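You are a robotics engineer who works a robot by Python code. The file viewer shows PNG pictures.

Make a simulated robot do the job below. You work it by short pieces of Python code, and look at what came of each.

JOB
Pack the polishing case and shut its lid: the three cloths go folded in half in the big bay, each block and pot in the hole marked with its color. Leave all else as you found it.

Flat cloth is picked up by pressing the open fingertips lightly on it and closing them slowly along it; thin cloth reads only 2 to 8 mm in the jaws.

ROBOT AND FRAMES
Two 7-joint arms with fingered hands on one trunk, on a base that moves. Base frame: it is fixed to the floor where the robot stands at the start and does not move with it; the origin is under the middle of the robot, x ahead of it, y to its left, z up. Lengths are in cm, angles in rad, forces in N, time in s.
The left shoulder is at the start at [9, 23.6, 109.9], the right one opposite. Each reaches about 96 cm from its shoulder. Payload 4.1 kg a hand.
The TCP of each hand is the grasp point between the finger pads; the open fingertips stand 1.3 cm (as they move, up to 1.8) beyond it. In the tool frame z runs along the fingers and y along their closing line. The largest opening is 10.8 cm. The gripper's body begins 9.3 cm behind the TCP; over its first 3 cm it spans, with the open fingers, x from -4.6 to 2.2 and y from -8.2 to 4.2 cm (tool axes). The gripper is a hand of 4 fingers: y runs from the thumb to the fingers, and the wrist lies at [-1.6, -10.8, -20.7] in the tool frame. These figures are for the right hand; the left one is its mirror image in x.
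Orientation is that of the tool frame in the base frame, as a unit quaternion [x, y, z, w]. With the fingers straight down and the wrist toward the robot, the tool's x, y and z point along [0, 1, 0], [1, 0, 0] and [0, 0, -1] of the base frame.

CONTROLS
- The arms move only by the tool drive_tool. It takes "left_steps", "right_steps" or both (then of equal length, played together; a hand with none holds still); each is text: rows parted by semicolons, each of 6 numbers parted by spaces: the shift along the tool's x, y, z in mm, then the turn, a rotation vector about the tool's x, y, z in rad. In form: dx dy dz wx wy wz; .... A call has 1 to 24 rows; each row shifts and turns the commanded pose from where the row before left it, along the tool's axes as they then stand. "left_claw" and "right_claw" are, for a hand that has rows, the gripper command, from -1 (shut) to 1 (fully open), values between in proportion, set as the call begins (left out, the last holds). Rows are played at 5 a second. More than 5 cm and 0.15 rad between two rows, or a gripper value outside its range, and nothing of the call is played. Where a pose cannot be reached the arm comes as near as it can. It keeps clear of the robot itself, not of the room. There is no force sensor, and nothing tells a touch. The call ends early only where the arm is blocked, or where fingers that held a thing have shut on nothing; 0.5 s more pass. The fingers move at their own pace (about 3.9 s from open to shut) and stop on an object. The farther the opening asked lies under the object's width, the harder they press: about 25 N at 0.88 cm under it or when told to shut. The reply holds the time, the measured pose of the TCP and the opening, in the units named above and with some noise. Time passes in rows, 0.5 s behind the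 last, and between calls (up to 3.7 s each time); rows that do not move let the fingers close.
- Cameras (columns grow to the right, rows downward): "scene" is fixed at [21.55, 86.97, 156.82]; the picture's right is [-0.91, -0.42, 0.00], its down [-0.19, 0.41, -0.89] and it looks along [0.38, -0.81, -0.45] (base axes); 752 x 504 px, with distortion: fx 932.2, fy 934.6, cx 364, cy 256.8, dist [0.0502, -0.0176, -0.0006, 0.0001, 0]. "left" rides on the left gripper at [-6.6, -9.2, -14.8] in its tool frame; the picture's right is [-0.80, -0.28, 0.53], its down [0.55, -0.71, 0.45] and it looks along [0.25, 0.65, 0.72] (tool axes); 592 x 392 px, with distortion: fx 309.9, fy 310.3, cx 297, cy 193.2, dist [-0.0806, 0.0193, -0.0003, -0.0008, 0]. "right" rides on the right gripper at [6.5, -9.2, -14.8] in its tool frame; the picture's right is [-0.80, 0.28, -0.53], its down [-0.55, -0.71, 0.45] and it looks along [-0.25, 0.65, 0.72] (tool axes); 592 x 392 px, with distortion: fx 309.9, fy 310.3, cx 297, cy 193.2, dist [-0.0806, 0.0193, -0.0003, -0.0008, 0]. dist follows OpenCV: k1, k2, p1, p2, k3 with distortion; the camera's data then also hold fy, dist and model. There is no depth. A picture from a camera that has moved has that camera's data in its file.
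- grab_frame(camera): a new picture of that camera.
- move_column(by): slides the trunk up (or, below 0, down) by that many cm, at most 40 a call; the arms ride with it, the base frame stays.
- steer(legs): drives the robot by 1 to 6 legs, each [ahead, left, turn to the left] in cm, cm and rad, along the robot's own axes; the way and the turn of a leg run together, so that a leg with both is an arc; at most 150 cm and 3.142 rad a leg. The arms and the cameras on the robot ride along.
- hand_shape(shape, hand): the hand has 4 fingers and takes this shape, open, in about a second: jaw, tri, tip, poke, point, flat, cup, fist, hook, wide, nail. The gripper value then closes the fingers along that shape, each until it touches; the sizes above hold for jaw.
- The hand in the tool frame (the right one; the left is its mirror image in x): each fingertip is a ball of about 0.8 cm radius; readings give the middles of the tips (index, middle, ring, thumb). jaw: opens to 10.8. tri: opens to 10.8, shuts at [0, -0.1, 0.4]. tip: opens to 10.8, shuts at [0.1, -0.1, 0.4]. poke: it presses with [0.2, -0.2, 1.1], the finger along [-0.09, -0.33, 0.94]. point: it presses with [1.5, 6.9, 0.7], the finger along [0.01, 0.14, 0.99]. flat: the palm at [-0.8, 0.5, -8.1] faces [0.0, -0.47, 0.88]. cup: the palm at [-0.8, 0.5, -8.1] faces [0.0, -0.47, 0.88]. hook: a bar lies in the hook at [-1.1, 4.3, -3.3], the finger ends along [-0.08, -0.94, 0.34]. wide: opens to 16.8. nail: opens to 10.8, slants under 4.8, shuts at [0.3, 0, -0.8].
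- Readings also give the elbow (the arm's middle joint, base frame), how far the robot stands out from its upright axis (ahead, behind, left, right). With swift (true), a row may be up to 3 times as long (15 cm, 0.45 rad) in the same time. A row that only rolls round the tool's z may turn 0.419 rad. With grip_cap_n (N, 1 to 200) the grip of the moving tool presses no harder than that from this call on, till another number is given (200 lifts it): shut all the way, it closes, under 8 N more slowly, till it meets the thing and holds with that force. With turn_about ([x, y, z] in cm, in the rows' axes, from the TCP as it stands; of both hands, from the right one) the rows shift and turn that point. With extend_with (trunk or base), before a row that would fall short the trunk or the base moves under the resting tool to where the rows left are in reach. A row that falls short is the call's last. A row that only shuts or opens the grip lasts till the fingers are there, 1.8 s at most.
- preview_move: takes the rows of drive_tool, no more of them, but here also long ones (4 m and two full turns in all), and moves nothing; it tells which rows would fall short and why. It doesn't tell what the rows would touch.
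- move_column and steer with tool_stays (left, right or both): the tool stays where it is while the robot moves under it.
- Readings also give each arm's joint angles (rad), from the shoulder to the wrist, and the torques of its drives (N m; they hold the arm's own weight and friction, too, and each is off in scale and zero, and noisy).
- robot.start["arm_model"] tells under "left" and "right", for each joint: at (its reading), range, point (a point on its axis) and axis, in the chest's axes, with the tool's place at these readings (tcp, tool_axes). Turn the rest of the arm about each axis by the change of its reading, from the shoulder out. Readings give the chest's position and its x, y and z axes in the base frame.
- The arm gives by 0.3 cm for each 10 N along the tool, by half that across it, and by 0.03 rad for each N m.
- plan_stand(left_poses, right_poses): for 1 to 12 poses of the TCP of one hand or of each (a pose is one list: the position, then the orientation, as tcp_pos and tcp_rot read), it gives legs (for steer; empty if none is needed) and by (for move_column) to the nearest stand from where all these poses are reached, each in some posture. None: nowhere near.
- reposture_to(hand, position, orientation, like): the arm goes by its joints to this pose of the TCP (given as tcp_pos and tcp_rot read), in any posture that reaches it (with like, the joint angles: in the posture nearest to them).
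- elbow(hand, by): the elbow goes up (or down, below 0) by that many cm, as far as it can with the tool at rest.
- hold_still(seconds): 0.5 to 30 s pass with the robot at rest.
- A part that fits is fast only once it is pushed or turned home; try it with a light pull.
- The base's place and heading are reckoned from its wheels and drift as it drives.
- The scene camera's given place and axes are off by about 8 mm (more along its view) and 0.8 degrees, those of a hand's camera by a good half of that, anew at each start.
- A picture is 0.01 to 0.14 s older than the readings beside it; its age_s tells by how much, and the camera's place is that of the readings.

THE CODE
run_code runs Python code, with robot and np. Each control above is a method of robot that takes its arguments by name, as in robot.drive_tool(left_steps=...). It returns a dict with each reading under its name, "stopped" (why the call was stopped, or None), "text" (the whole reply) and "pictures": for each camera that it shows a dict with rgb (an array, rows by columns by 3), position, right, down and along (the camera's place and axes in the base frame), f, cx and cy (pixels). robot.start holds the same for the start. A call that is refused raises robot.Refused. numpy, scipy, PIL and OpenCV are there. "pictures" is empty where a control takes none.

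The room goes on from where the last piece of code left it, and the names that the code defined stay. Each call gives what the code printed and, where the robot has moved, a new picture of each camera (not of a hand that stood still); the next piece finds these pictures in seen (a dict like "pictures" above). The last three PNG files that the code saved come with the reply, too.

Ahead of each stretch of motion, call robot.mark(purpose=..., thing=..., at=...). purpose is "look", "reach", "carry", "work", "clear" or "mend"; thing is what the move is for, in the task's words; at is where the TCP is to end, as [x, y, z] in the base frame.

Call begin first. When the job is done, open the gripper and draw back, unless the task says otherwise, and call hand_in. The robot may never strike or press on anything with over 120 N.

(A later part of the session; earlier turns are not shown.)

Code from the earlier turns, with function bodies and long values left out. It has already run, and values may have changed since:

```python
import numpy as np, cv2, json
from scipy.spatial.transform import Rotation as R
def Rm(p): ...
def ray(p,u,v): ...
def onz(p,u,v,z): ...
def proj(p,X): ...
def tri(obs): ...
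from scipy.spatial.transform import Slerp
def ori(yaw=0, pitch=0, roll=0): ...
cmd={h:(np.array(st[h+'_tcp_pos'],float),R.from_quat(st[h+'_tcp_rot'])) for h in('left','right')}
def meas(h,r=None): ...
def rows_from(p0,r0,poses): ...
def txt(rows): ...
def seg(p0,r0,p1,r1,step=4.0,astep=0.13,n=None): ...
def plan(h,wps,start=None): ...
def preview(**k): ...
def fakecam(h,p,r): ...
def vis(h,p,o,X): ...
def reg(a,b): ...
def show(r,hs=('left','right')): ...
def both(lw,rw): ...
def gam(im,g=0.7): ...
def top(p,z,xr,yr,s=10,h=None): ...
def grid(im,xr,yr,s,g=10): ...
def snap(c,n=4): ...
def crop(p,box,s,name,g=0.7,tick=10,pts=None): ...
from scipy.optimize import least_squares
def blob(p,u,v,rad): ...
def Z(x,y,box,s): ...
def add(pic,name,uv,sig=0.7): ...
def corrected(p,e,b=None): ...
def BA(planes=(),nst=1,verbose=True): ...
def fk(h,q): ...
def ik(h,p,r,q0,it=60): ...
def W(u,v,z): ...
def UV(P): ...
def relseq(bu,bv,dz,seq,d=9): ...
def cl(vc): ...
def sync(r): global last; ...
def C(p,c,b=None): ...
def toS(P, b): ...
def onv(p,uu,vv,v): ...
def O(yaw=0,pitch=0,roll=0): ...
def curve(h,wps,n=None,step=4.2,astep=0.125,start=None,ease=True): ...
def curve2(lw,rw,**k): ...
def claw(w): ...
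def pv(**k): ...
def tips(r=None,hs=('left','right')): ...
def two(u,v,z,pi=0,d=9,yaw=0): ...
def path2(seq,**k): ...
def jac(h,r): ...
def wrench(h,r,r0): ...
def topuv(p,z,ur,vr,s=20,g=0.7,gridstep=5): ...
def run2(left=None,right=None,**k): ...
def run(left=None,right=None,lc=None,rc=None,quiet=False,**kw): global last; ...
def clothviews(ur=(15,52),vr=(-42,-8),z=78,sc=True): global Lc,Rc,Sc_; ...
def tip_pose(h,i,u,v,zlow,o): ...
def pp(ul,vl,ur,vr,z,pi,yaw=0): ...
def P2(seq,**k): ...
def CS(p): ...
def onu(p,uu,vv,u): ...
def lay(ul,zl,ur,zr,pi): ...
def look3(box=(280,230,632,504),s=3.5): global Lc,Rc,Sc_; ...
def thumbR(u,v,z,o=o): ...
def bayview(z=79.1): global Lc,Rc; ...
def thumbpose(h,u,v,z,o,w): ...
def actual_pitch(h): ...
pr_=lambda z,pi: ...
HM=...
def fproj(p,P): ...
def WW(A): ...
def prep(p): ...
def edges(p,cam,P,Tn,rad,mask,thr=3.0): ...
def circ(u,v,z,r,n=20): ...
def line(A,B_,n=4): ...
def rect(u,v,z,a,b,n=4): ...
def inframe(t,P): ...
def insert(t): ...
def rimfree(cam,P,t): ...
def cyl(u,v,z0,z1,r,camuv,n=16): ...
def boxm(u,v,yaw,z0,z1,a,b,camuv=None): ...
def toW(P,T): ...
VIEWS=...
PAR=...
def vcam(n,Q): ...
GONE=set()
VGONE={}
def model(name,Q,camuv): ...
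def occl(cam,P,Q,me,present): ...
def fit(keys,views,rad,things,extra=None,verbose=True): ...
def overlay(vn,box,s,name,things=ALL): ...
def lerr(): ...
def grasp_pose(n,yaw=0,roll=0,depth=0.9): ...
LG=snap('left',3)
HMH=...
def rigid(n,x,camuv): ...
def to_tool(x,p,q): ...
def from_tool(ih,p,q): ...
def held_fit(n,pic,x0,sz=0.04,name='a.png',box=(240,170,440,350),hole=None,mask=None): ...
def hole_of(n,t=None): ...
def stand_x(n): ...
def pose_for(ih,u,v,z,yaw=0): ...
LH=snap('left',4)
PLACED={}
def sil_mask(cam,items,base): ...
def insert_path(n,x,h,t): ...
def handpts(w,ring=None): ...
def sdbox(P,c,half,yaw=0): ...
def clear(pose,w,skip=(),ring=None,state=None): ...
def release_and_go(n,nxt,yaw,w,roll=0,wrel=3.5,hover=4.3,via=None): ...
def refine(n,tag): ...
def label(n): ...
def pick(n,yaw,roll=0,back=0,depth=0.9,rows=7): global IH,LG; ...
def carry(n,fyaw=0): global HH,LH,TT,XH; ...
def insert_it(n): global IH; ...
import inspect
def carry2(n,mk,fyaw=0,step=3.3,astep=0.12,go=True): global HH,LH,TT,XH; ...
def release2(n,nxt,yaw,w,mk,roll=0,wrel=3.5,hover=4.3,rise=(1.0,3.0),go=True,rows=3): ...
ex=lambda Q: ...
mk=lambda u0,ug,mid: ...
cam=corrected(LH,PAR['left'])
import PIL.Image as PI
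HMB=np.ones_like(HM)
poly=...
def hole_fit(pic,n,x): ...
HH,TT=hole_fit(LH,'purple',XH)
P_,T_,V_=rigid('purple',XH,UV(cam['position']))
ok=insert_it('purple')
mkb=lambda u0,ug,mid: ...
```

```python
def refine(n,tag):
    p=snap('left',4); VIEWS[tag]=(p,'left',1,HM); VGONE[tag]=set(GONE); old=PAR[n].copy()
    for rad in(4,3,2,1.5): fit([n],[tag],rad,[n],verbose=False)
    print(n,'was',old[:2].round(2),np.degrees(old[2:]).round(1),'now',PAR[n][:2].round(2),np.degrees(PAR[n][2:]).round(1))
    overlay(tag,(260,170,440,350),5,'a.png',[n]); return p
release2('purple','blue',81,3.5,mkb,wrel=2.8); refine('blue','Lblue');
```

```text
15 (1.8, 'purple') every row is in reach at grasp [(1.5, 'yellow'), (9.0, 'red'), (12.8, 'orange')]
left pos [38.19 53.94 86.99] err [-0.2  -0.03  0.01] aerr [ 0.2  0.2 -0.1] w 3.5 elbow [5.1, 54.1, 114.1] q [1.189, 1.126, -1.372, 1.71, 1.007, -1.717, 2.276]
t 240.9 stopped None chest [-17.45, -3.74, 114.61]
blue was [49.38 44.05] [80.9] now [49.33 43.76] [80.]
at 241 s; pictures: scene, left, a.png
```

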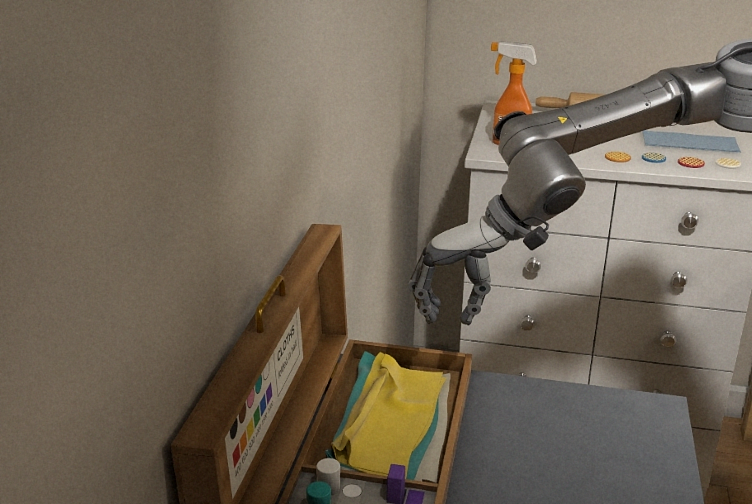

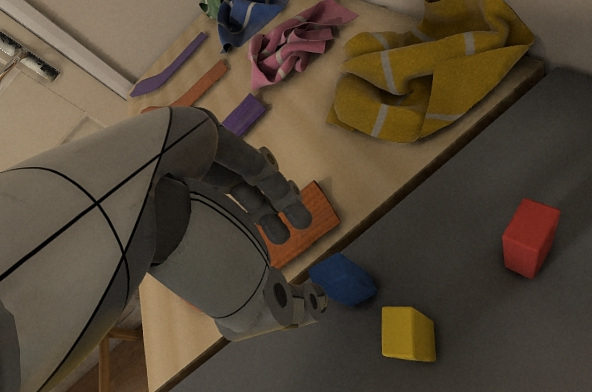

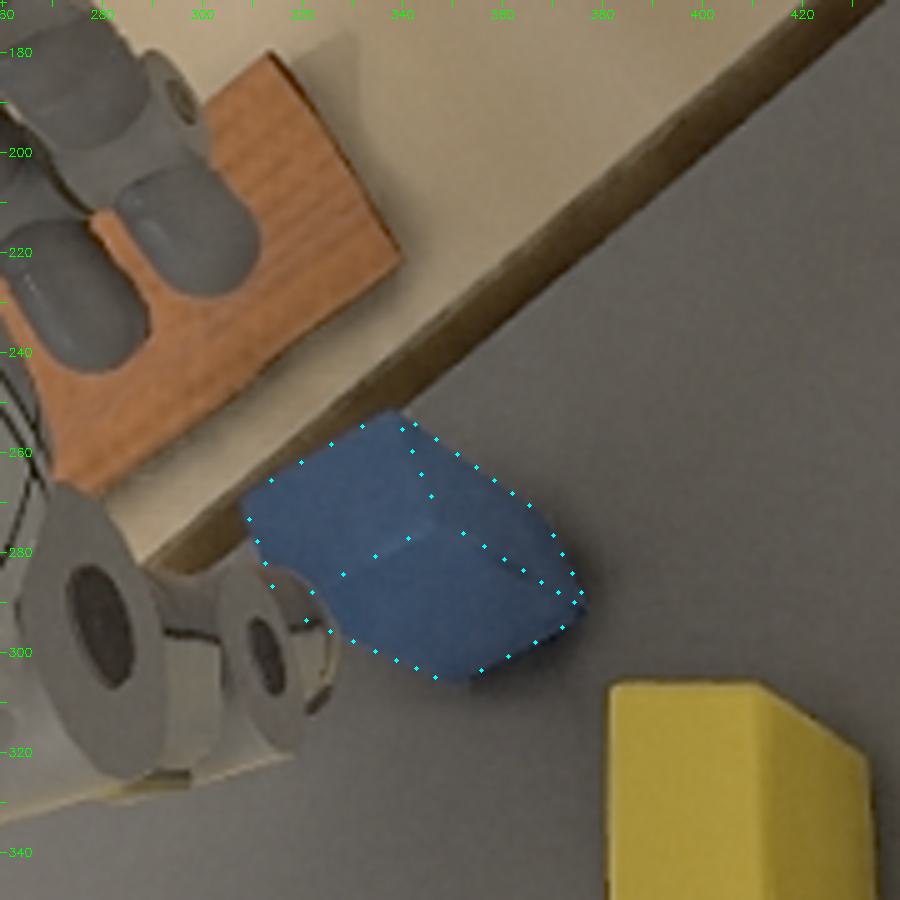

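```python
pB=VIEWS['Lblue'][0]; cam=corrected(pB,PAR['left'])
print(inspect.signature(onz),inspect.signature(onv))
for px in [(343,251),(435,172)]: print(UV(onz(cam,px,77.96)).round(2))
vv=UV(onz(cam,(343,251),77.96))[1]
print(UV(onv(cam,(338,243),vv)).round(2), UV(onz(cam,(340,222),80)).round(2),UV(onz(cam,(279,268),80)).round(2))
for rad in(3,2,1.5): fit(['yellow','red'],['Lblue'],rad,['yellow','red'],verbose=False)
for b in ('yellow','red'): print(b,PAR[b][:2].round(2),np.degrees(PAR[b][2]).round(1))
print(clear(grasp_pose('blue',80),3.5,['blue']))
```

```text
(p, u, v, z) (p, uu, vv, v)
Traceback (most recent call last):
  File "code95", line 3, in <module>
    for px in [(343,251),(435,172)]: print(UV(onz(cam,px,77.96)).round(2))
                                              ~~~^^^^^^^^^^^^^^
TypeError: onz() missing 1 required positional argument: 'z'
at 241 s; pictures: none, as the robot has not moved
```

```python
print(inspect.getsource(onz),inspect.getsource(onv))
for px in [(343,251),(435,172)]: print(np.round(onz(cam,*px,77.96),2),UV(onz(cam,*px,77.96)).round(2))
```

```text
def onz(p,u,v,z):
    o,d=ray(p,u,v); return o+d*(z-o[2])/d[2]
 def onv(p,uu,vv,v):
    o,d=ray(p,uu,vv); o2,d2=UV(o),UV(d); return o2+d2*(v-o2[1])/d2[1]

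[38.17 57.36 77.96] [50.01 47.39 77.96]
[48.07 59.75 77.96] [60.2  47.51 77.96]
at 241 s; pictures: none, as the robot has not moved
```

```python
e_=onv(cam,338,243,47.4); print(e_.round(2))
print(UV(onz(cam,340,222,e_[2])).round(2),UV(onz(cam,279,268,e_[2])).round(2))
for rad in(3,2,1.5): fit(['yellow','red'],['Lblue'],rad,['yellow','red'],verbose=False)
for b in ('yellow','red'): print(b,PAR[b][:2].round(2),np.degrees(PAR[b][2]).round(1))
print(clear(grasp_pose('blue',80),3.5,['blue']))
```

```text
[50.31 47.4  79.47]
[51.49 48.86 79.47] [44.6  49.31 79.47]
yellow [50.92 38.28] -34.4
red [59.92 38.62] -64.9
[(1.5, 'yellow'), (9.0, 'red'), (12.8, 'orange')]
at 241 s; pictures: none, as the robot has not moved
```

```python
x,w=pick('blue',80); print(w)
assert 1.1<w<1.9 and abs(np.degrees(x[5])-80)<8
mk=lambda u0,ug,mid:[(W(u0[0]-0.1,u0[1],u0[2]+3.0),mid(0.0)),(W(u0[0]-1.0,u0[1]-2.2,89.3),mid(0.03)),(W(48.8,34,89.6),mid(0.2)),(W(52.8,9,88.6),mid(0.85)),(W(ug[0]-0.1,ug[1]+1.5,ug[2]+1.1),mid(1))]
carry2('blue',mk,step=4.0,astep=0.13)
```

```text
at [49.47 43.74 82.7 ] want [49.43 43.75 82.68]
left w 1.33 tips [[-0.76, 1.46, 0.43], [0.87, 1.34, 0.45], [2.78, 0.83, -0.04], [0.04, -1.53, 0.35]] low z [81.51 81.49 81.97 81.57] tau [23.59, 12.1, 10.27, 0.35, -1.67, -0.35, 0.1]
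blue bottom [49.31 43.53 77.97] tilt [-1.5 -0.1] yaw 83.1 res 0.16 27
1.33
16 (1.3, 'purple') every row is in reach
foot clearance 0.82
left pos [53.68  9.14 86.27] err [-0.15  0.04 -0.07] aerr [0.2 0.1 0.1] w 1.43 elbow [21.0, 35.4, 111.8] q [1.403, 0.501, -1.51, 1.597, 0.754, -1.223, 1.553]
t 249.6 stopped None chest [-17.38, -3.88, 114.65]
left w 1.43 tips [[-0.89, 1.62, 0.4], [1.05, 1.44, 0.35], [2.78, 0.83, -0.04], [0.03, -1.59, 0.28]] low z [85.11 85.17 85.56 85.14] tau [27.28, 7.31, 11.62, 0.03, -1.87, -0.04, 0.05]
expected [54.27 -2.89 81.51]
blue bottom [54.27 -2.84 81.51] tilt [0.3 0.3] yaw 1.4 res 0.15 25
hole [54.29 -2.99 80.57] shift [0.03 0.01] 146
at 250 s; pictures: scene, left, a.png, b.png
```

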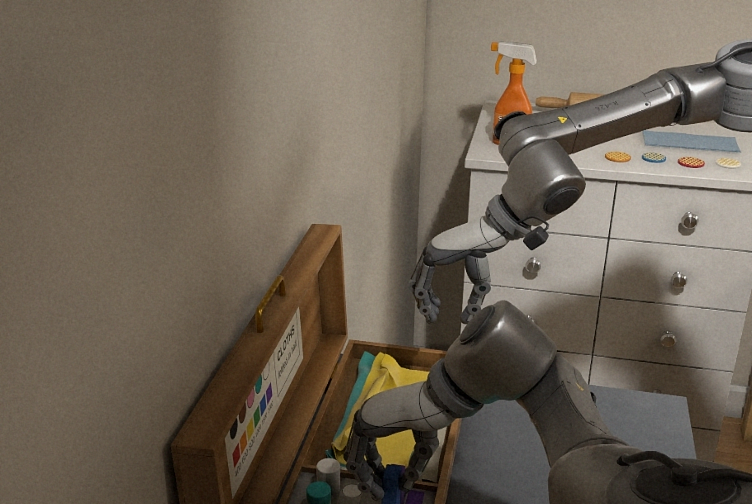

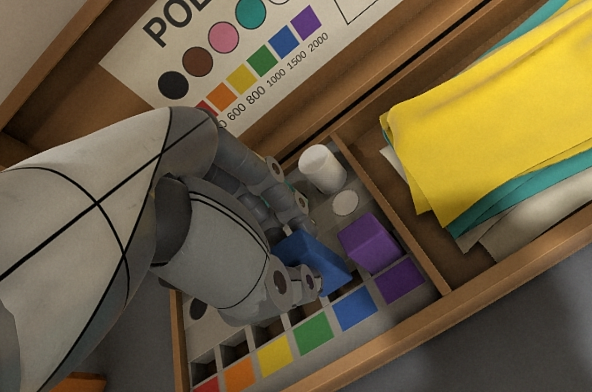

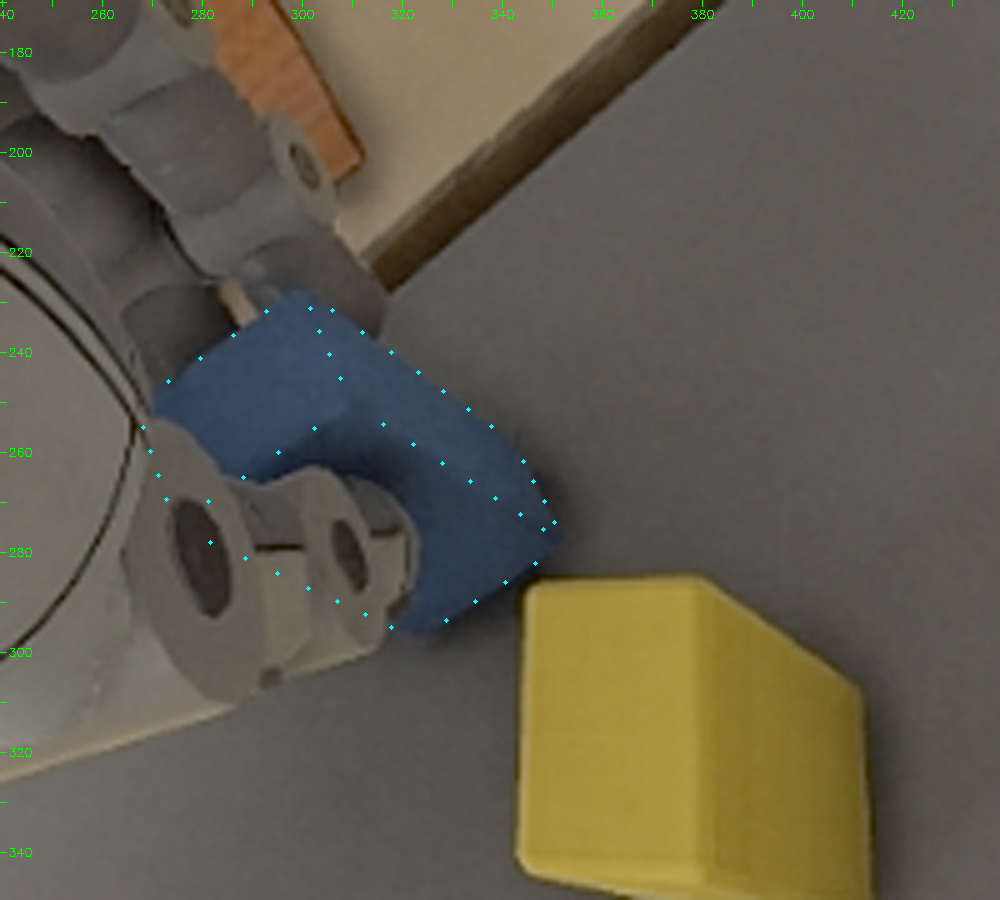

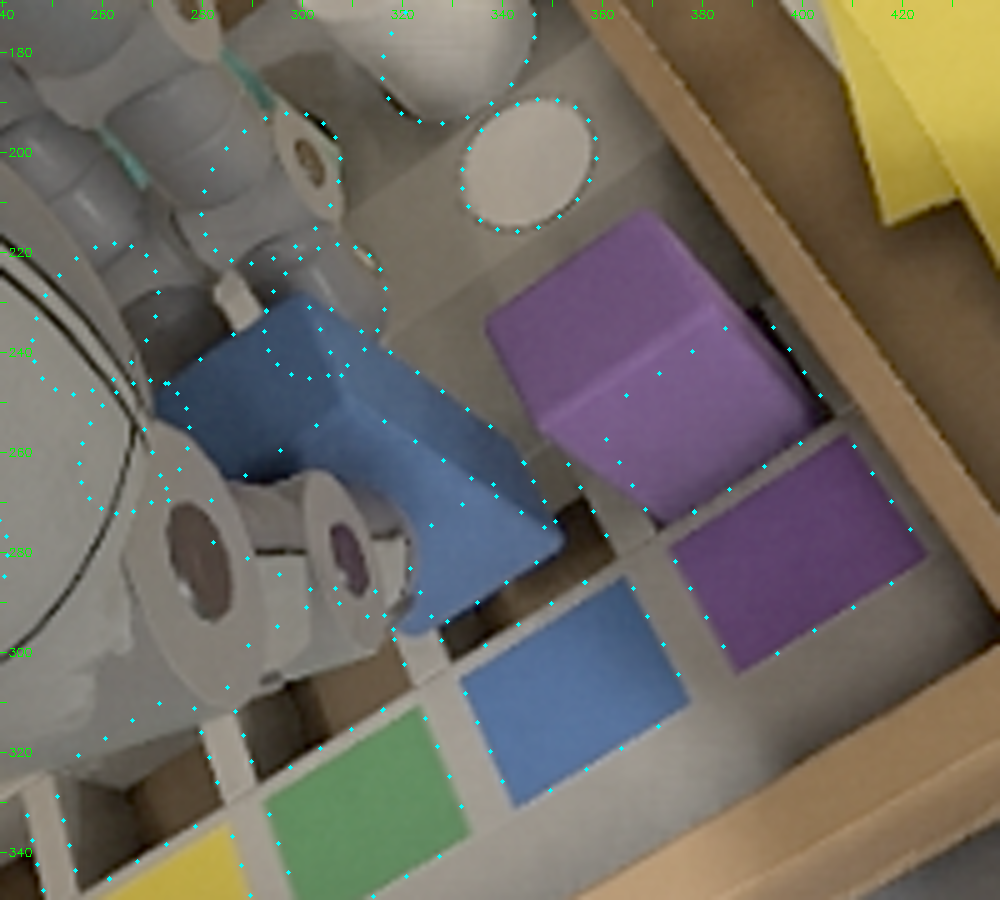

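```python
ok=insert_it('blue'); print(ok)
p0,q0=cmd['left']
for yaw,roll in[(89,-15),(89,-20),(89,-25),(-91,0),(-91,10),(-91,15),(-91,20)]:
    g=grasp_pose('green',yaw,roll); mid=Slerp([0,1],R.concatenate([q0,g[1]]))
    a=curve('left',[(p0+[0,0,5],q0),(W(58,20,90),mid(.6)),(g[0]+[0,0,5],g[1]),g],step=6,astep=.2)
    print(yaw,roll,clear(g,3.5,['green','blue']),clear((g[0]+[0,0,6],g[1]),3.5,['green','blue']),pv(left=a)[:200])
```

```text
left pos [53.71  9.   83.73] err [-0.14  0.03 -0.06] aerr [ 0.3 -0.   0.3] w 1.43 elbow [20.8, 35.3, 110.0] q [1.36, 0.485, -1.525, 1.574, 0.696, -1.185, 1.557]
t 251.3 stopped None chest [-17.37, -3.89, 114.65]
force [ 4.33 -2.13 -1.45  0.38  0.44  0.09]
left w 1.43 tips [[-0.89, 1.62, 0.4], [1.05, 1.44, 0.35], [2.78, 0.83, -0.04], [0.03, -1.59, 0.28]] low z [82.59 82.64 83.01 82.59] tau [27.36, 7.74, 11.34, 1.25, -1.83, -0.05, 0.1]
blue bottom [55.   -2.75 78.96] tilt [ 2.7 -7.6] yaw 0.6 res 0.21 29
top moved px 0.48 z err -0.06
True
89 -15 [(0.8, 'wall'), (2.5, 'red'), (4.4, 'orange')] [(0.8, 'wall'), (5.7, 'red'), (6.0, 'orange')] every row is in reach
89 -20 [(2.2, 'red'), (2.2, 'wall'), (4.3, 'orange')] [(2.2, 'wall'), (5.5, 'red'), (5.9, 'orange')] every row is in reach
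89 -25 [(1.9, 'red'), (3.6, 'wall'), (4.1, 'orange')] [(3.6, 'wall'), (5.4, 'red'), (5.8, 'orange')] every row is in reach
-91 0 [(-2.2, 'wall'), (4.1, 'orange'), (6.0, 'red')] [(-2.2, 'wall'), (6.0, 'orange'), (7.8, 'red')] left hand would fall short: row 9, 10, 11 (row 9: the arm is stretched; short by 4.0 cm and 0.14 rad; no clear posture reaches the last pose from here; it does with the base 20.0 cm ahead and 0.0 to t
-91 10 [(1.4, 'wall'), (4.2, 'orange'), (5.5, 'red')] [(1.4, 'wall'), (5.9, 'orange'), (7.9, 'red')] left hand would fall short: row 9, 10, 11 (row 9: the arm is stretched; short by 1.3 cm and 0.052 rad; no clear posture reaches the last pose from here; it does with the base 20.0 cm ahead and 0.0 to 
-91 15 [(2.1, 'wall'), (4.2, 'orange'), (5.3, 'red')] [(2.1, 'wall'), (5.9, 'orange'), (7.9, 'red')] left hand would fall short: row 10, 11 (row 10: the arm is stretched; short by 4.4 cm and 0.105 rad; no clear posture reaches the last pose from here; it does with the base 10.0 cm ahead and 0.0 to th
-91 20 [(2.2, 'wall'), (4.1, 'orange'), (5.0, 'red')] [(2.2, 'wall'), (5.9, 'orange'), (7.9, 'red')] left hand would fall short: row 10, 11 (row 10: the arm is stretched; short by 2.3 cm and 0.052 rad; no clear posture reaches the last pose from here; it does with the base 10.0 cm ahead and 0.0 to th
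at 251 s; pictures: scene, left, c.png
```

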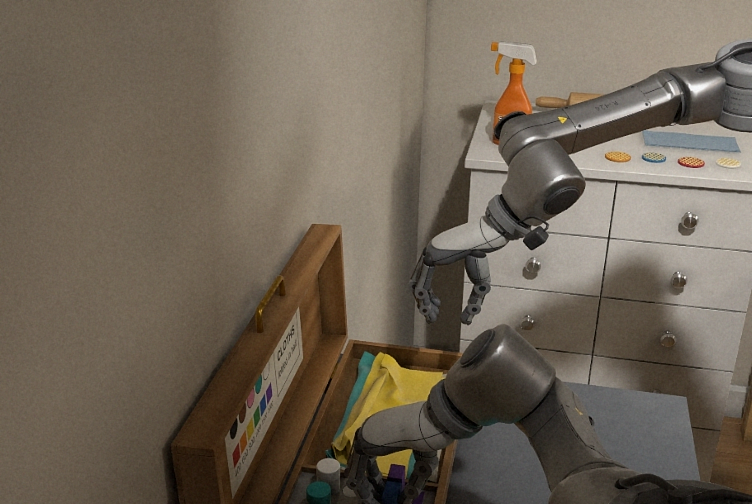

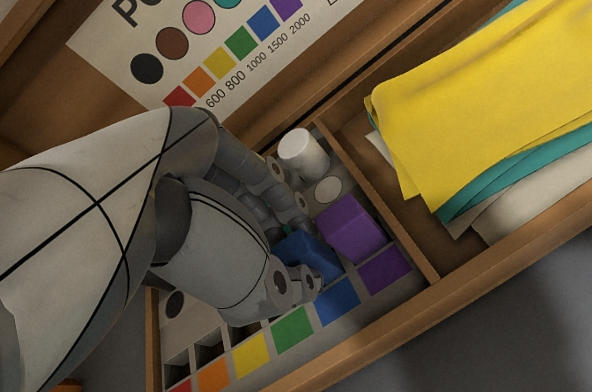

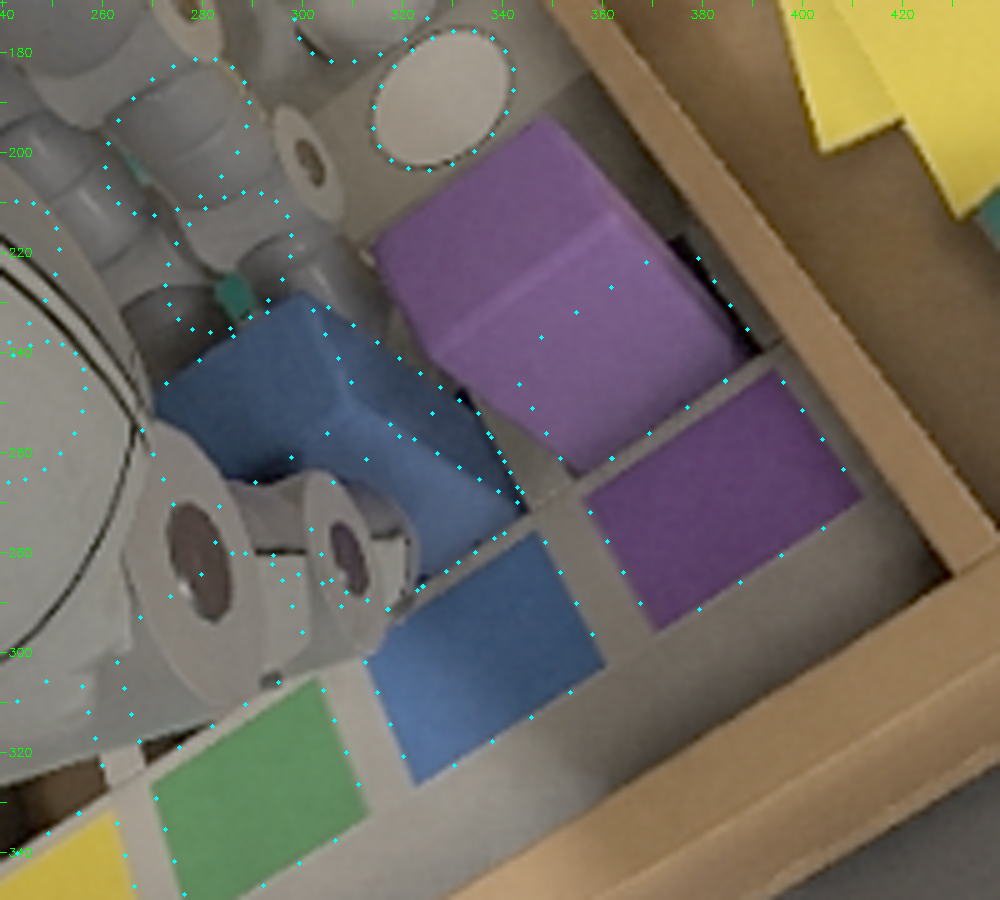

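```python
mkg=lambda u0,ug,mid:[(W(u0[0],u0[1]+2.5,88.6),mid(0.02)),(W(58.5,18,89.6),mid(0.55)),(W(ug[0]-2.5,ug[1]-2.5,88.6),mid(0.97))]
release2('blue','green',89,3.5,mkg,roll=-22,wrel=2.8); refine('green','Lgreen');
```

```text
16 (1.9, 'blue') every row is in reach at grasp [(2.1, 'red'), (2.8, 'wall'), (4.2, 'orange')]
left pos [58.57 47.13 87.09] err [-0.21  0.07  0.07] aerr [ 0.  -0.   0.1] w 3.38 elbow [17.8, 40.8, 108.8] q [1.26, 0.625, -1.309, 1.033, 0.749, -1.531, 2.428]
t 257.4 stopped None chest [-17.4, -3.79, 114.72]
green was [67.71 32.75] [-91.] now [67.71 32.75] [-91.]
at 257 s; pictures: scene, left, a.png
```

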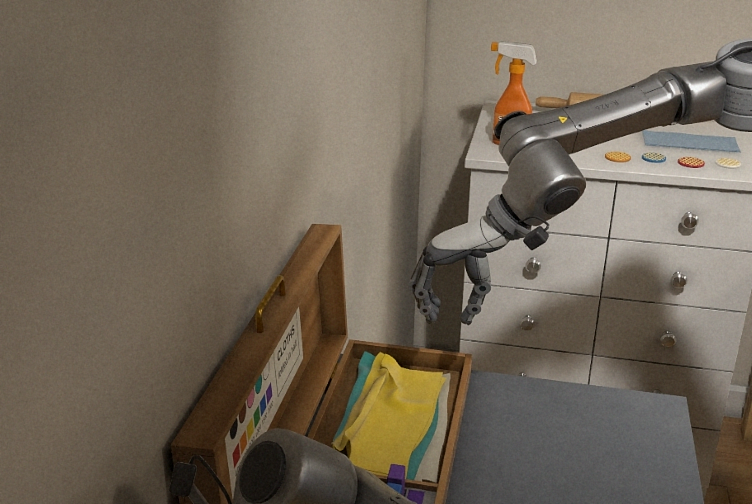

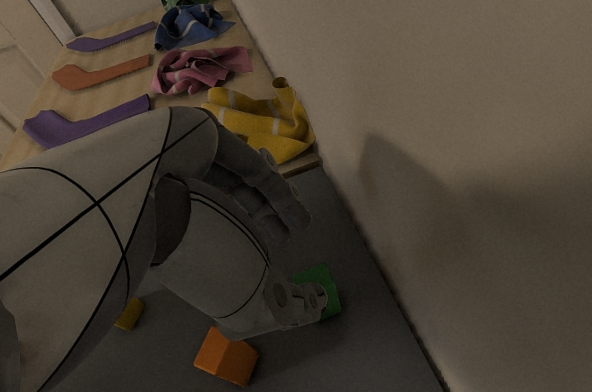

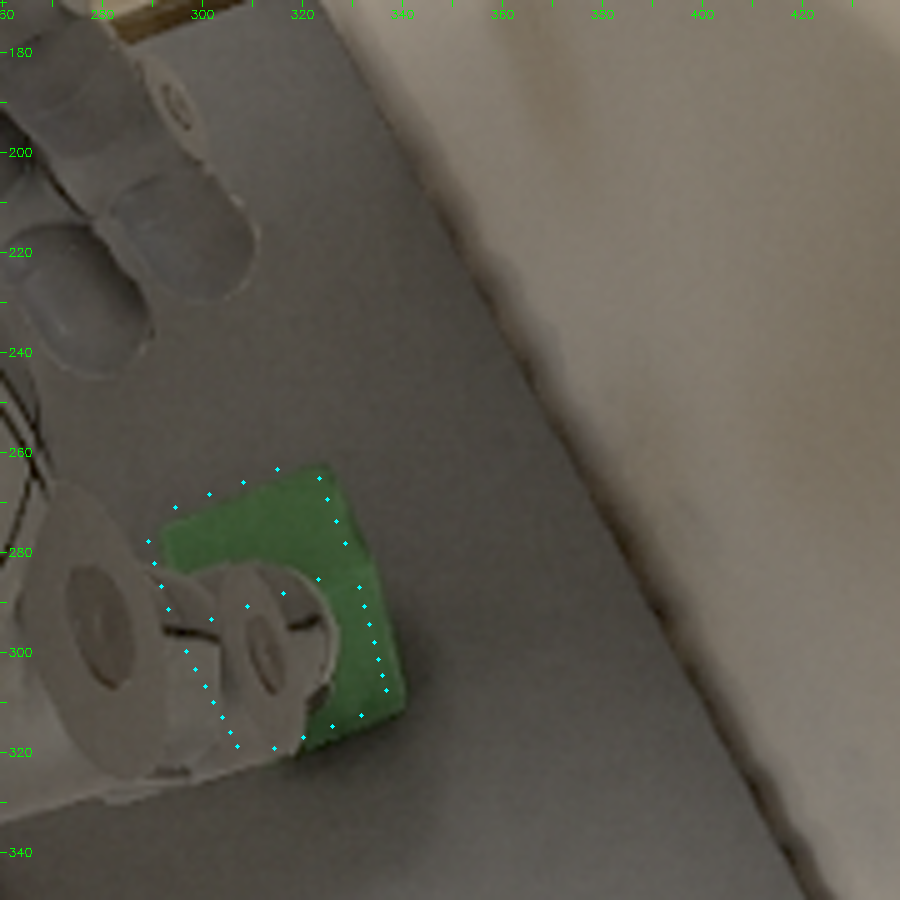

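```python
HMO=np.ones_like(HM)
poly=np.array([(0,165),(100,122),(170,103),(210,104),(225,122),(275,155),(296,180),(304,202),(314,216),(311,230),(293,238),(286,247),(272,250),(274,263),(293,280),(315,279),(328,288),(330,304),(323,322),(285,333),(232,344),(212,322),(160,280),(60,392),(0,392)],np.int32)
cv2.fillPoly(HMO,[poly],0)
def refine(n,tag,p=None):
    p=snap('left',4) if p is None else p
    VIEWS[tag]=(p,'left',1,HMO); VGONE[tag]=set(GONE); old=PAR[n].copy()
    for rad in(4,3,2,1.5): fit([n],[tag],rad,[n],verbose=False)
    print(n,'was',old[:2].round(2),np.degrees(old[2:]).round(1),'now',PAR[n][:2].round(2),np.degrees(PAR[n][2:]).round(1))
    overlay(tag,(260,170,440,350),5,'a.png',[n]); return p
refine('green','Lgreen',VIEWS['Lgreen'][0]);
```

```text
green was [67.71 32.75] [-91.] now [67.94 32.58] [-89.1]
at 257 s; pictures: a.png
```

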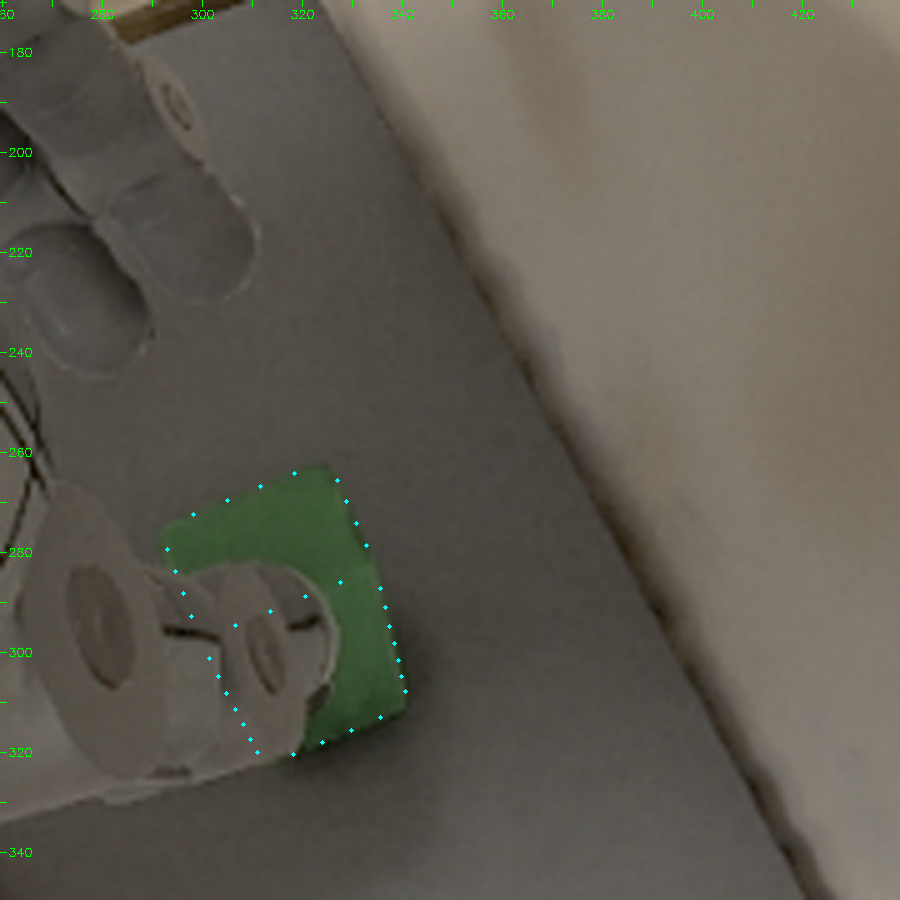

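```python
HMH_old=HMH.copy()
x,w=pick('green',89,roll=-22,back=0.2); print(w)
crop(LG,(250,205,360,315),9,'b.png',g=0.5)
```

```text
at [67.84 32.64 82.73] want [68.04 32.58 82.72]
left w 1.33 tips [[-0.86, 1.36, 0.44], [0.86, 1.29, 0.55], [2.72, 0.76, 0.07], [-0.02, -1.6, 0.32]] low z [81.87 81.12 80.87 81.66] tau [30.36, 10.0, 7.64, 0.72, -2.0, -0.25, 0.04]
green bottom [68.02 32.4  77.96] tilt [-0.3 -0.7] yaw 92.5 res 0.29 18
1.33
at 262 s; pictures: scene, left, a.png, b.png
```

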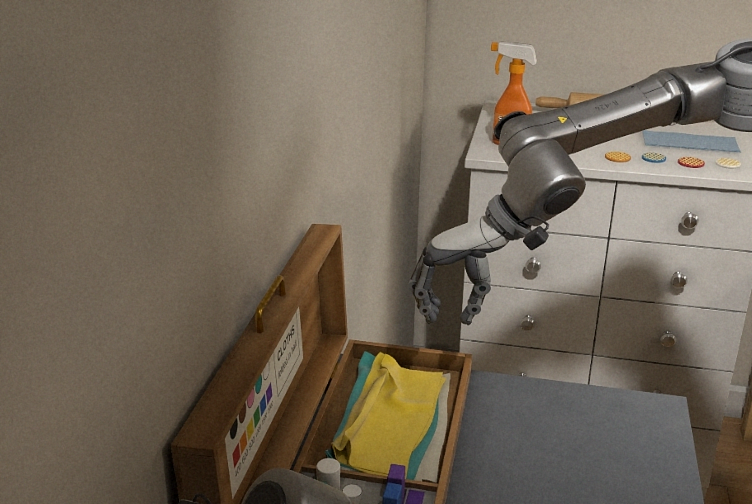

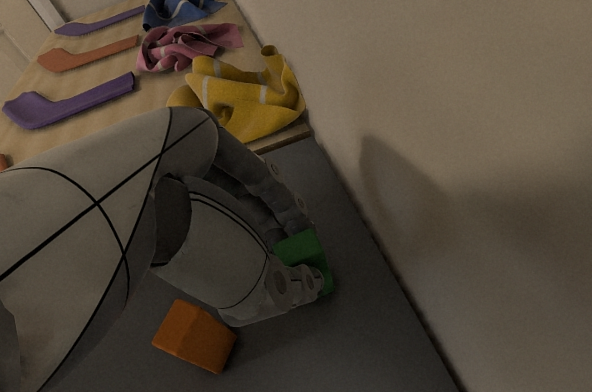

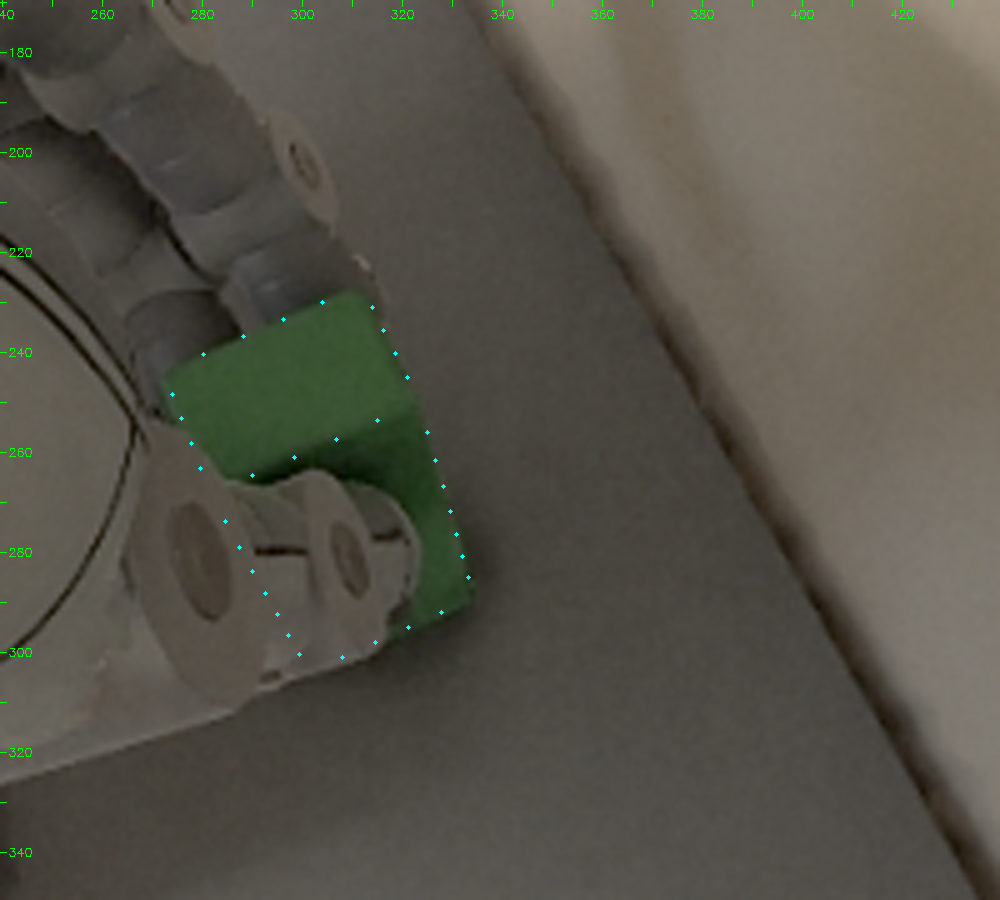

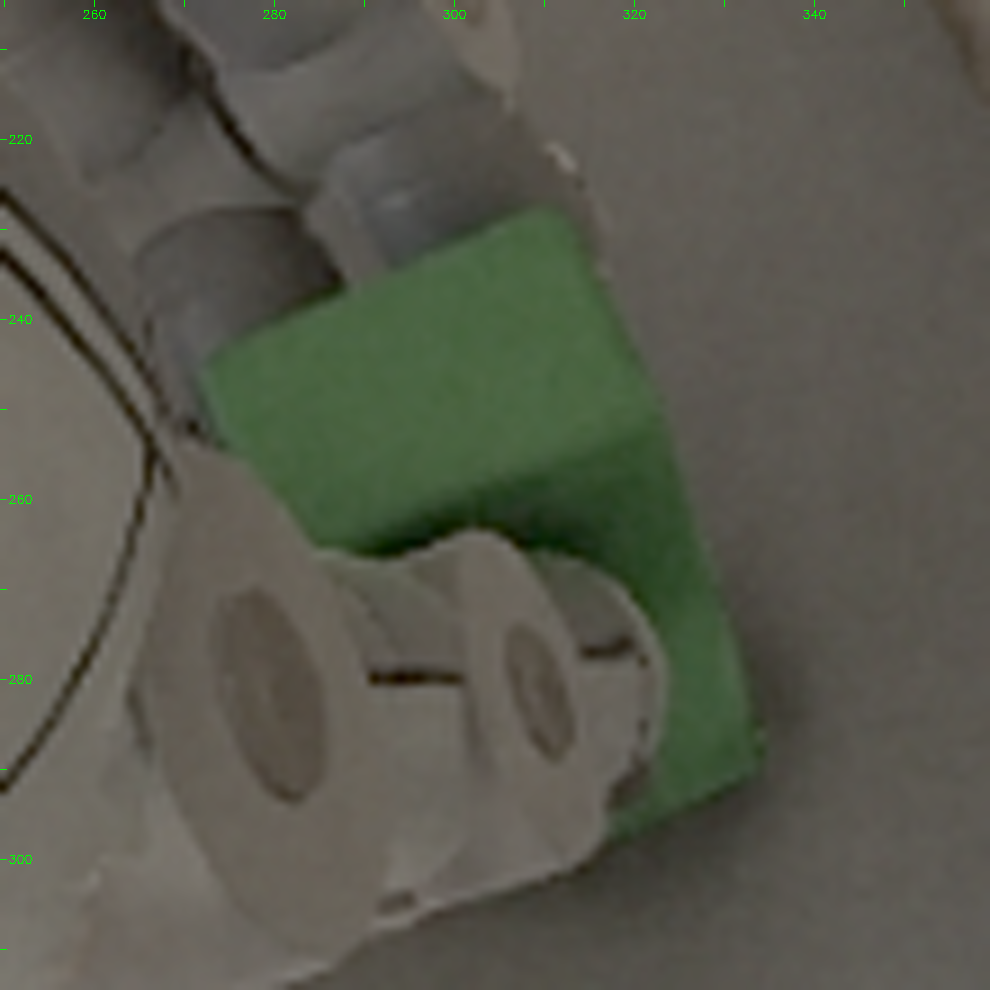

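```python
mk=lambda u0,ug,mid:[(W(u0[0]-0.2,u0[1]-0.1,u0[2]+2.6),mid(0.0)),(W(65.0,30,88.6),mid(0.04)),(W(58,19,89.0),mid(0.45)),(W(54.6,7,88.2),mid(0.93)),(W(ug[0],ug[1]+1.3,ug[2]+1.0),mid(1))]
carry2('green',mk,step=4.0,astep=0.13)
```

```text
16 (1.7, 'blue') every row is in reach
foot clearance 0.69
left pos [52.95 12.71 86.36] err [-0.19 -0.01 -0.01] aerr [0.2 0.3 0.1] w 1.39 elbow [16.0, 43.5, 109.2] q [1.246, 0.709, -1.405, 1.703, 0.731, -0.881, 1.618]
t 266.1 stopped None chest [-17.39, -3.84, 114.76]
left w 1.39 tips [[-0.86, 1.36, 0.44], [1.03, 1.29, 0.49], [2.72, 0.76, 0.07], [-0.02, -1.6, 0.32]] low z [85.46 84.74 84.52 85.26] tau [26.49, 8.52, 12.61, 2.37, -1.71, 0.23, 0.08]
expected [54.27  0.44 81.57]
green bottom [54.29  0.5  81.57] tilt [-0. -0.] yaw 1.0 res 0.12 18
hole [54.24  0.42 80.57] shift [-0.01 -0.09] 139
at 266 s; pictures: scene, left, b.png
```

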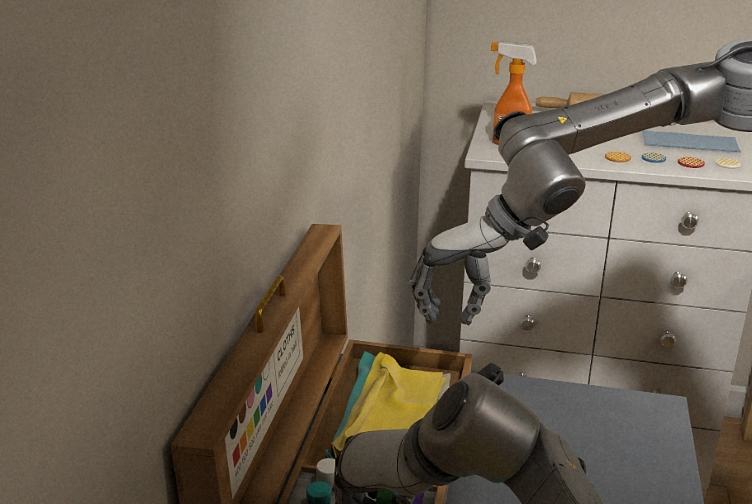

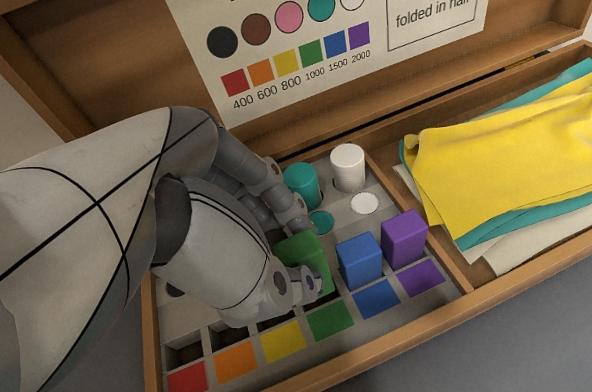

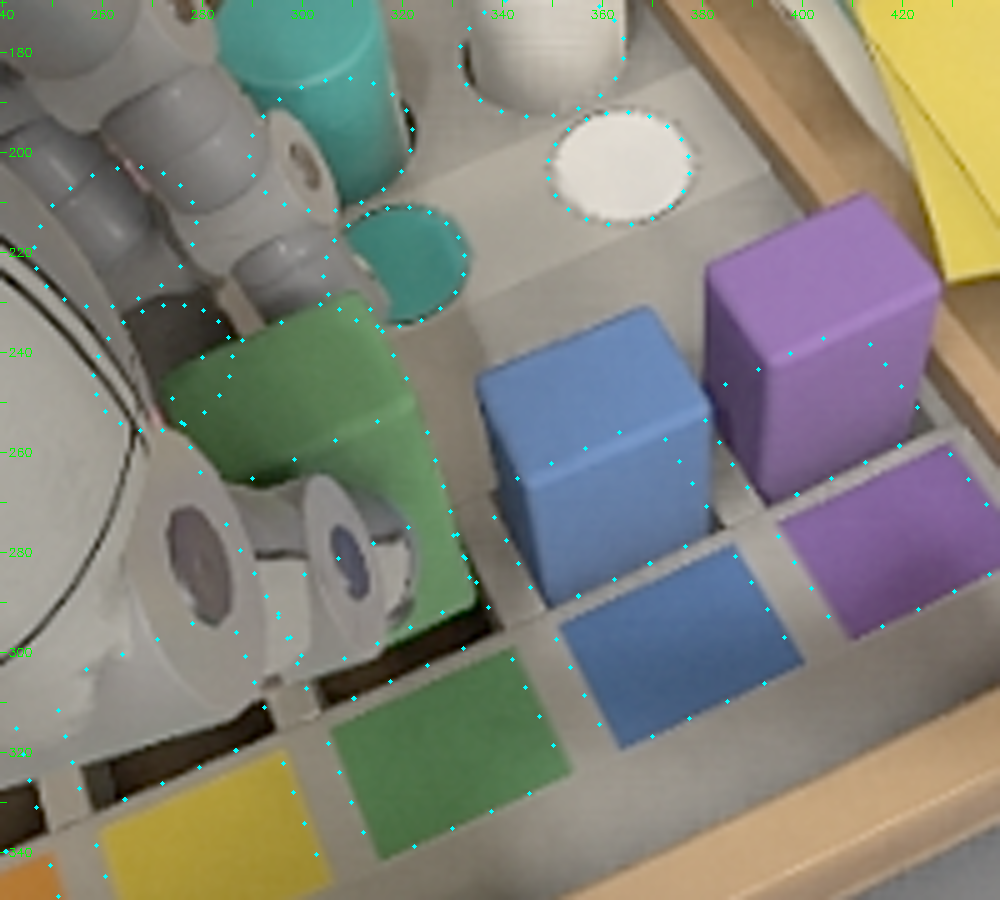

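```python
ok=insert_it('green'); print(ok)
PAR['yellow']=np.array([50.98,38.5,np.radians(-37)]); PAR['red']=np.array([59.93,38.63,np.radians(-68)])
mky=lambda u0,ug,mid:[(W(u0[0],u0[1]+2.5,88.6),mid(0.02)),(W(52.5,20,89.3),mid(0.55)),(W(ug[0]+0.2,ug[1]-3.5,88.4),mid(0.97))]
if ok: release2('green','yellow',-37,3.5,mky,wrel=2.8); refine('yellow','Lyellow')
```

```text
left pos [52.94 12.63 83.72] err [-0.18  0.   -0.03] aerr [0.2 0.3 0.1] w 1.39 elbow [15.8, 43.2, 107.4] q [1.204, 0.686, -1.41, 1.667, 0.693, -0.846, 1.604]
t 267.8 stopped None chest [-17.39, -3.84, 114.76]
force [-1.09  0.59  1.05  0.01  0.08  0.04]
left w 1.39 tips [[-0.86, 1.36, 0.44], [1.03, 1.29, 0.49], [2.72, 0.76, 0.07], [-0.02, -1.6, 0.32]] low z [82.82 82.1  81.88 82.62] tau [26.23, 8.33, 12.47, 2.1, -1.79, 0.27, 0.04]
green bottom [54.54  0.09 78.93] tilt [-3.9 -3.1] yaw -1.8 res 0.2 27
top moved px 0.25 z err -0.03
True
11 (1.8, 'green') every row is in reach at grasp [(1.9, 'red'), (6.0, 'orange'), (15.8, 'wall')]
left pos [40.76 49.01 87.1 ] err [-0.3   0.19  0.12] aerr [0.1 0.1 0.3] w 3.47 elbow [-1.1, 56.9, 120.2] q [1.302, 1.351, -1.552, 1.705, 1.705, -0.552, -0.077]
t 273.0 stopped None chest [-17.46, -3.73, 114.73]
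yellow was [50.98 38.5 ] [-37.] now [51.09 38.57] [-36.8]
at 273 s; pictures: scene, left, c.png, a.png
```

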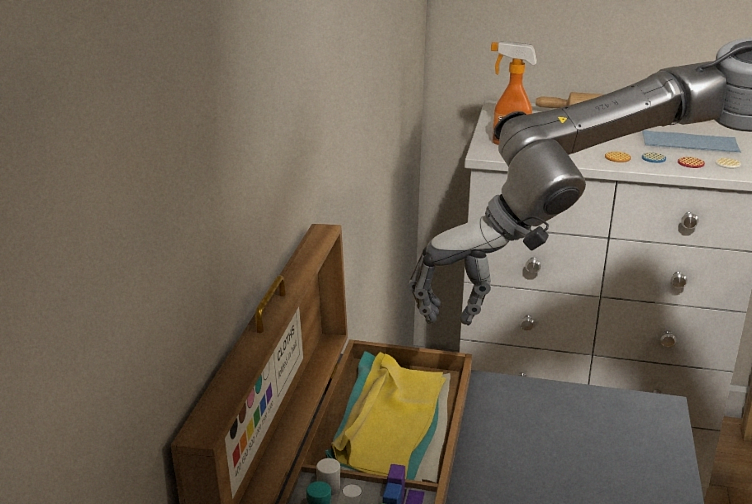

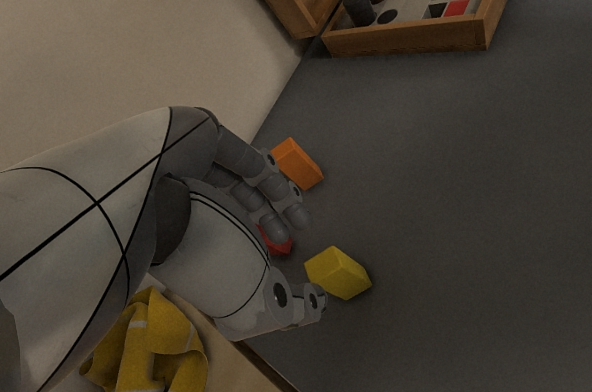

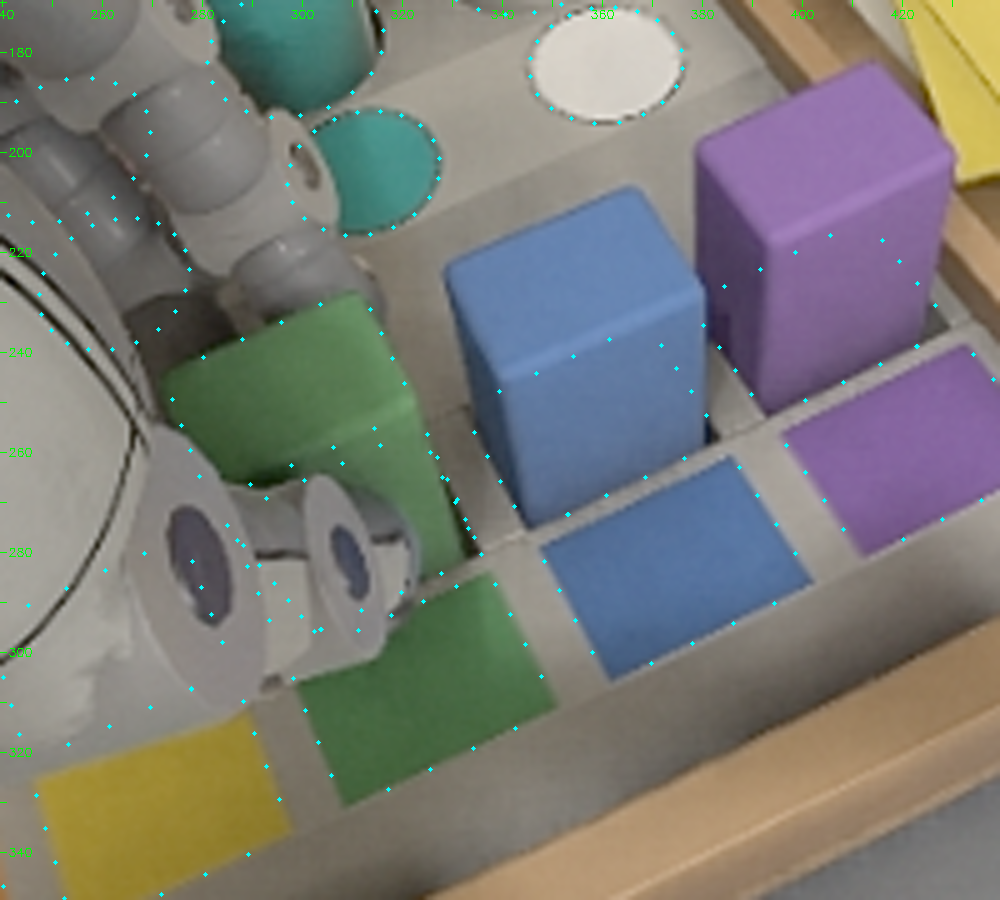

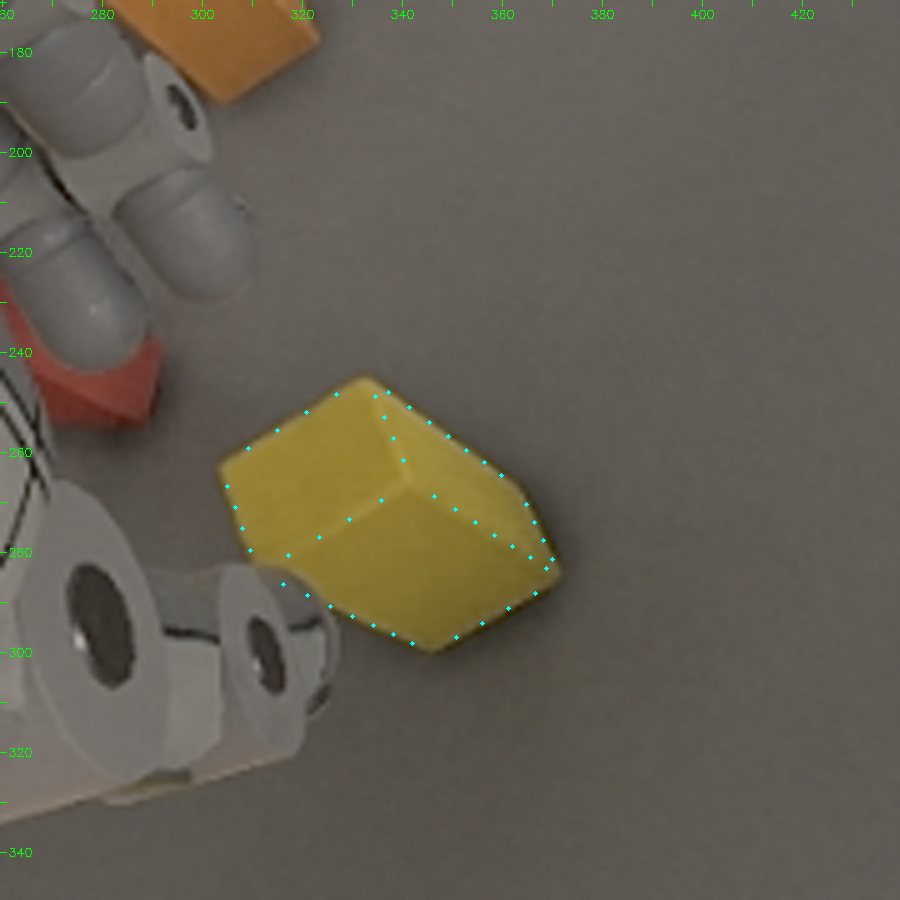

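```python
yw=np.degrees(PAR['yellow'][2])-1.5
x,w=pick('yellow',yw); print(w)
assert 1.1<w<1.9 and abs(np.degrees(x[5])-yw)<8
mk=lambda u0,ug,mid:[(W(u0[0],u0[1]-0.2,u0[2]+2.4),mid(0.0)),(W(u0[0]+0.3,u0[1]-5,87.6),mid(0.1)),(W(53.2,16,88.2),mid(0.8)),(W(ug[0],ug[1]+1.8,ug[2]+1.1),mid(1))]
carry2('yellow',mk,step=4.0,astep=0.13)
```

```text
at [50.96 38.4  82.72] want [51.03 38.49 82.68]
left w 1.56 tips [[-0.77, 1.48, 0.39], [0.97, 1.43, 0.35], [2.84, 0.88, 0.0], [0.01, -1.55, 0.33]] low z [81.49 81.52 81.87 81.56] tau [22.86, 11.12, 11.05, -0.95, -1.01, 0.57, 0.07]
yellow bottom [50.95 38.59 77.97] tilt [1. 2.] yaw -36.4 res 0.25 28
1.56
11 (1.3, 'green') every row is in reach
foot clearance 0.72
left pos [52.17 15.79 86.27] err [-0.15 -0.02 -0.02] aerr [0.3 0.3 0.2] w 1.58 elbow [18.5, 40.7, 112.9] q [1.381, 0.651, -1.532, 1.705, 0.74, -1.192, 1.564]
t 281.4 stopped None chest [-17.39, -3.85, 114.71]
left w 1.58 tips [[-0.89, 1.42, 0.42], [0.97, 1.43, 0.35], [2.84, 0.88, 0.0], [0.01, -1.55, 0.33]] low z [85.08 85.17 85.53 85.09] tau [26.81, 8.57, 11.89, 0.12, -1.79, -0.02, 0.06]
expected [54.3   3.97 81.55]
yellow bottom [54.37  3.84 81.55] tilt [-0.8 -0.5] yaw 0.5 res 0.11 29
hole [54.27  4.02 80.57] shift [0.03 0.01] 126
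at 281 s; pictures: scene, left, a.png, b.png
```

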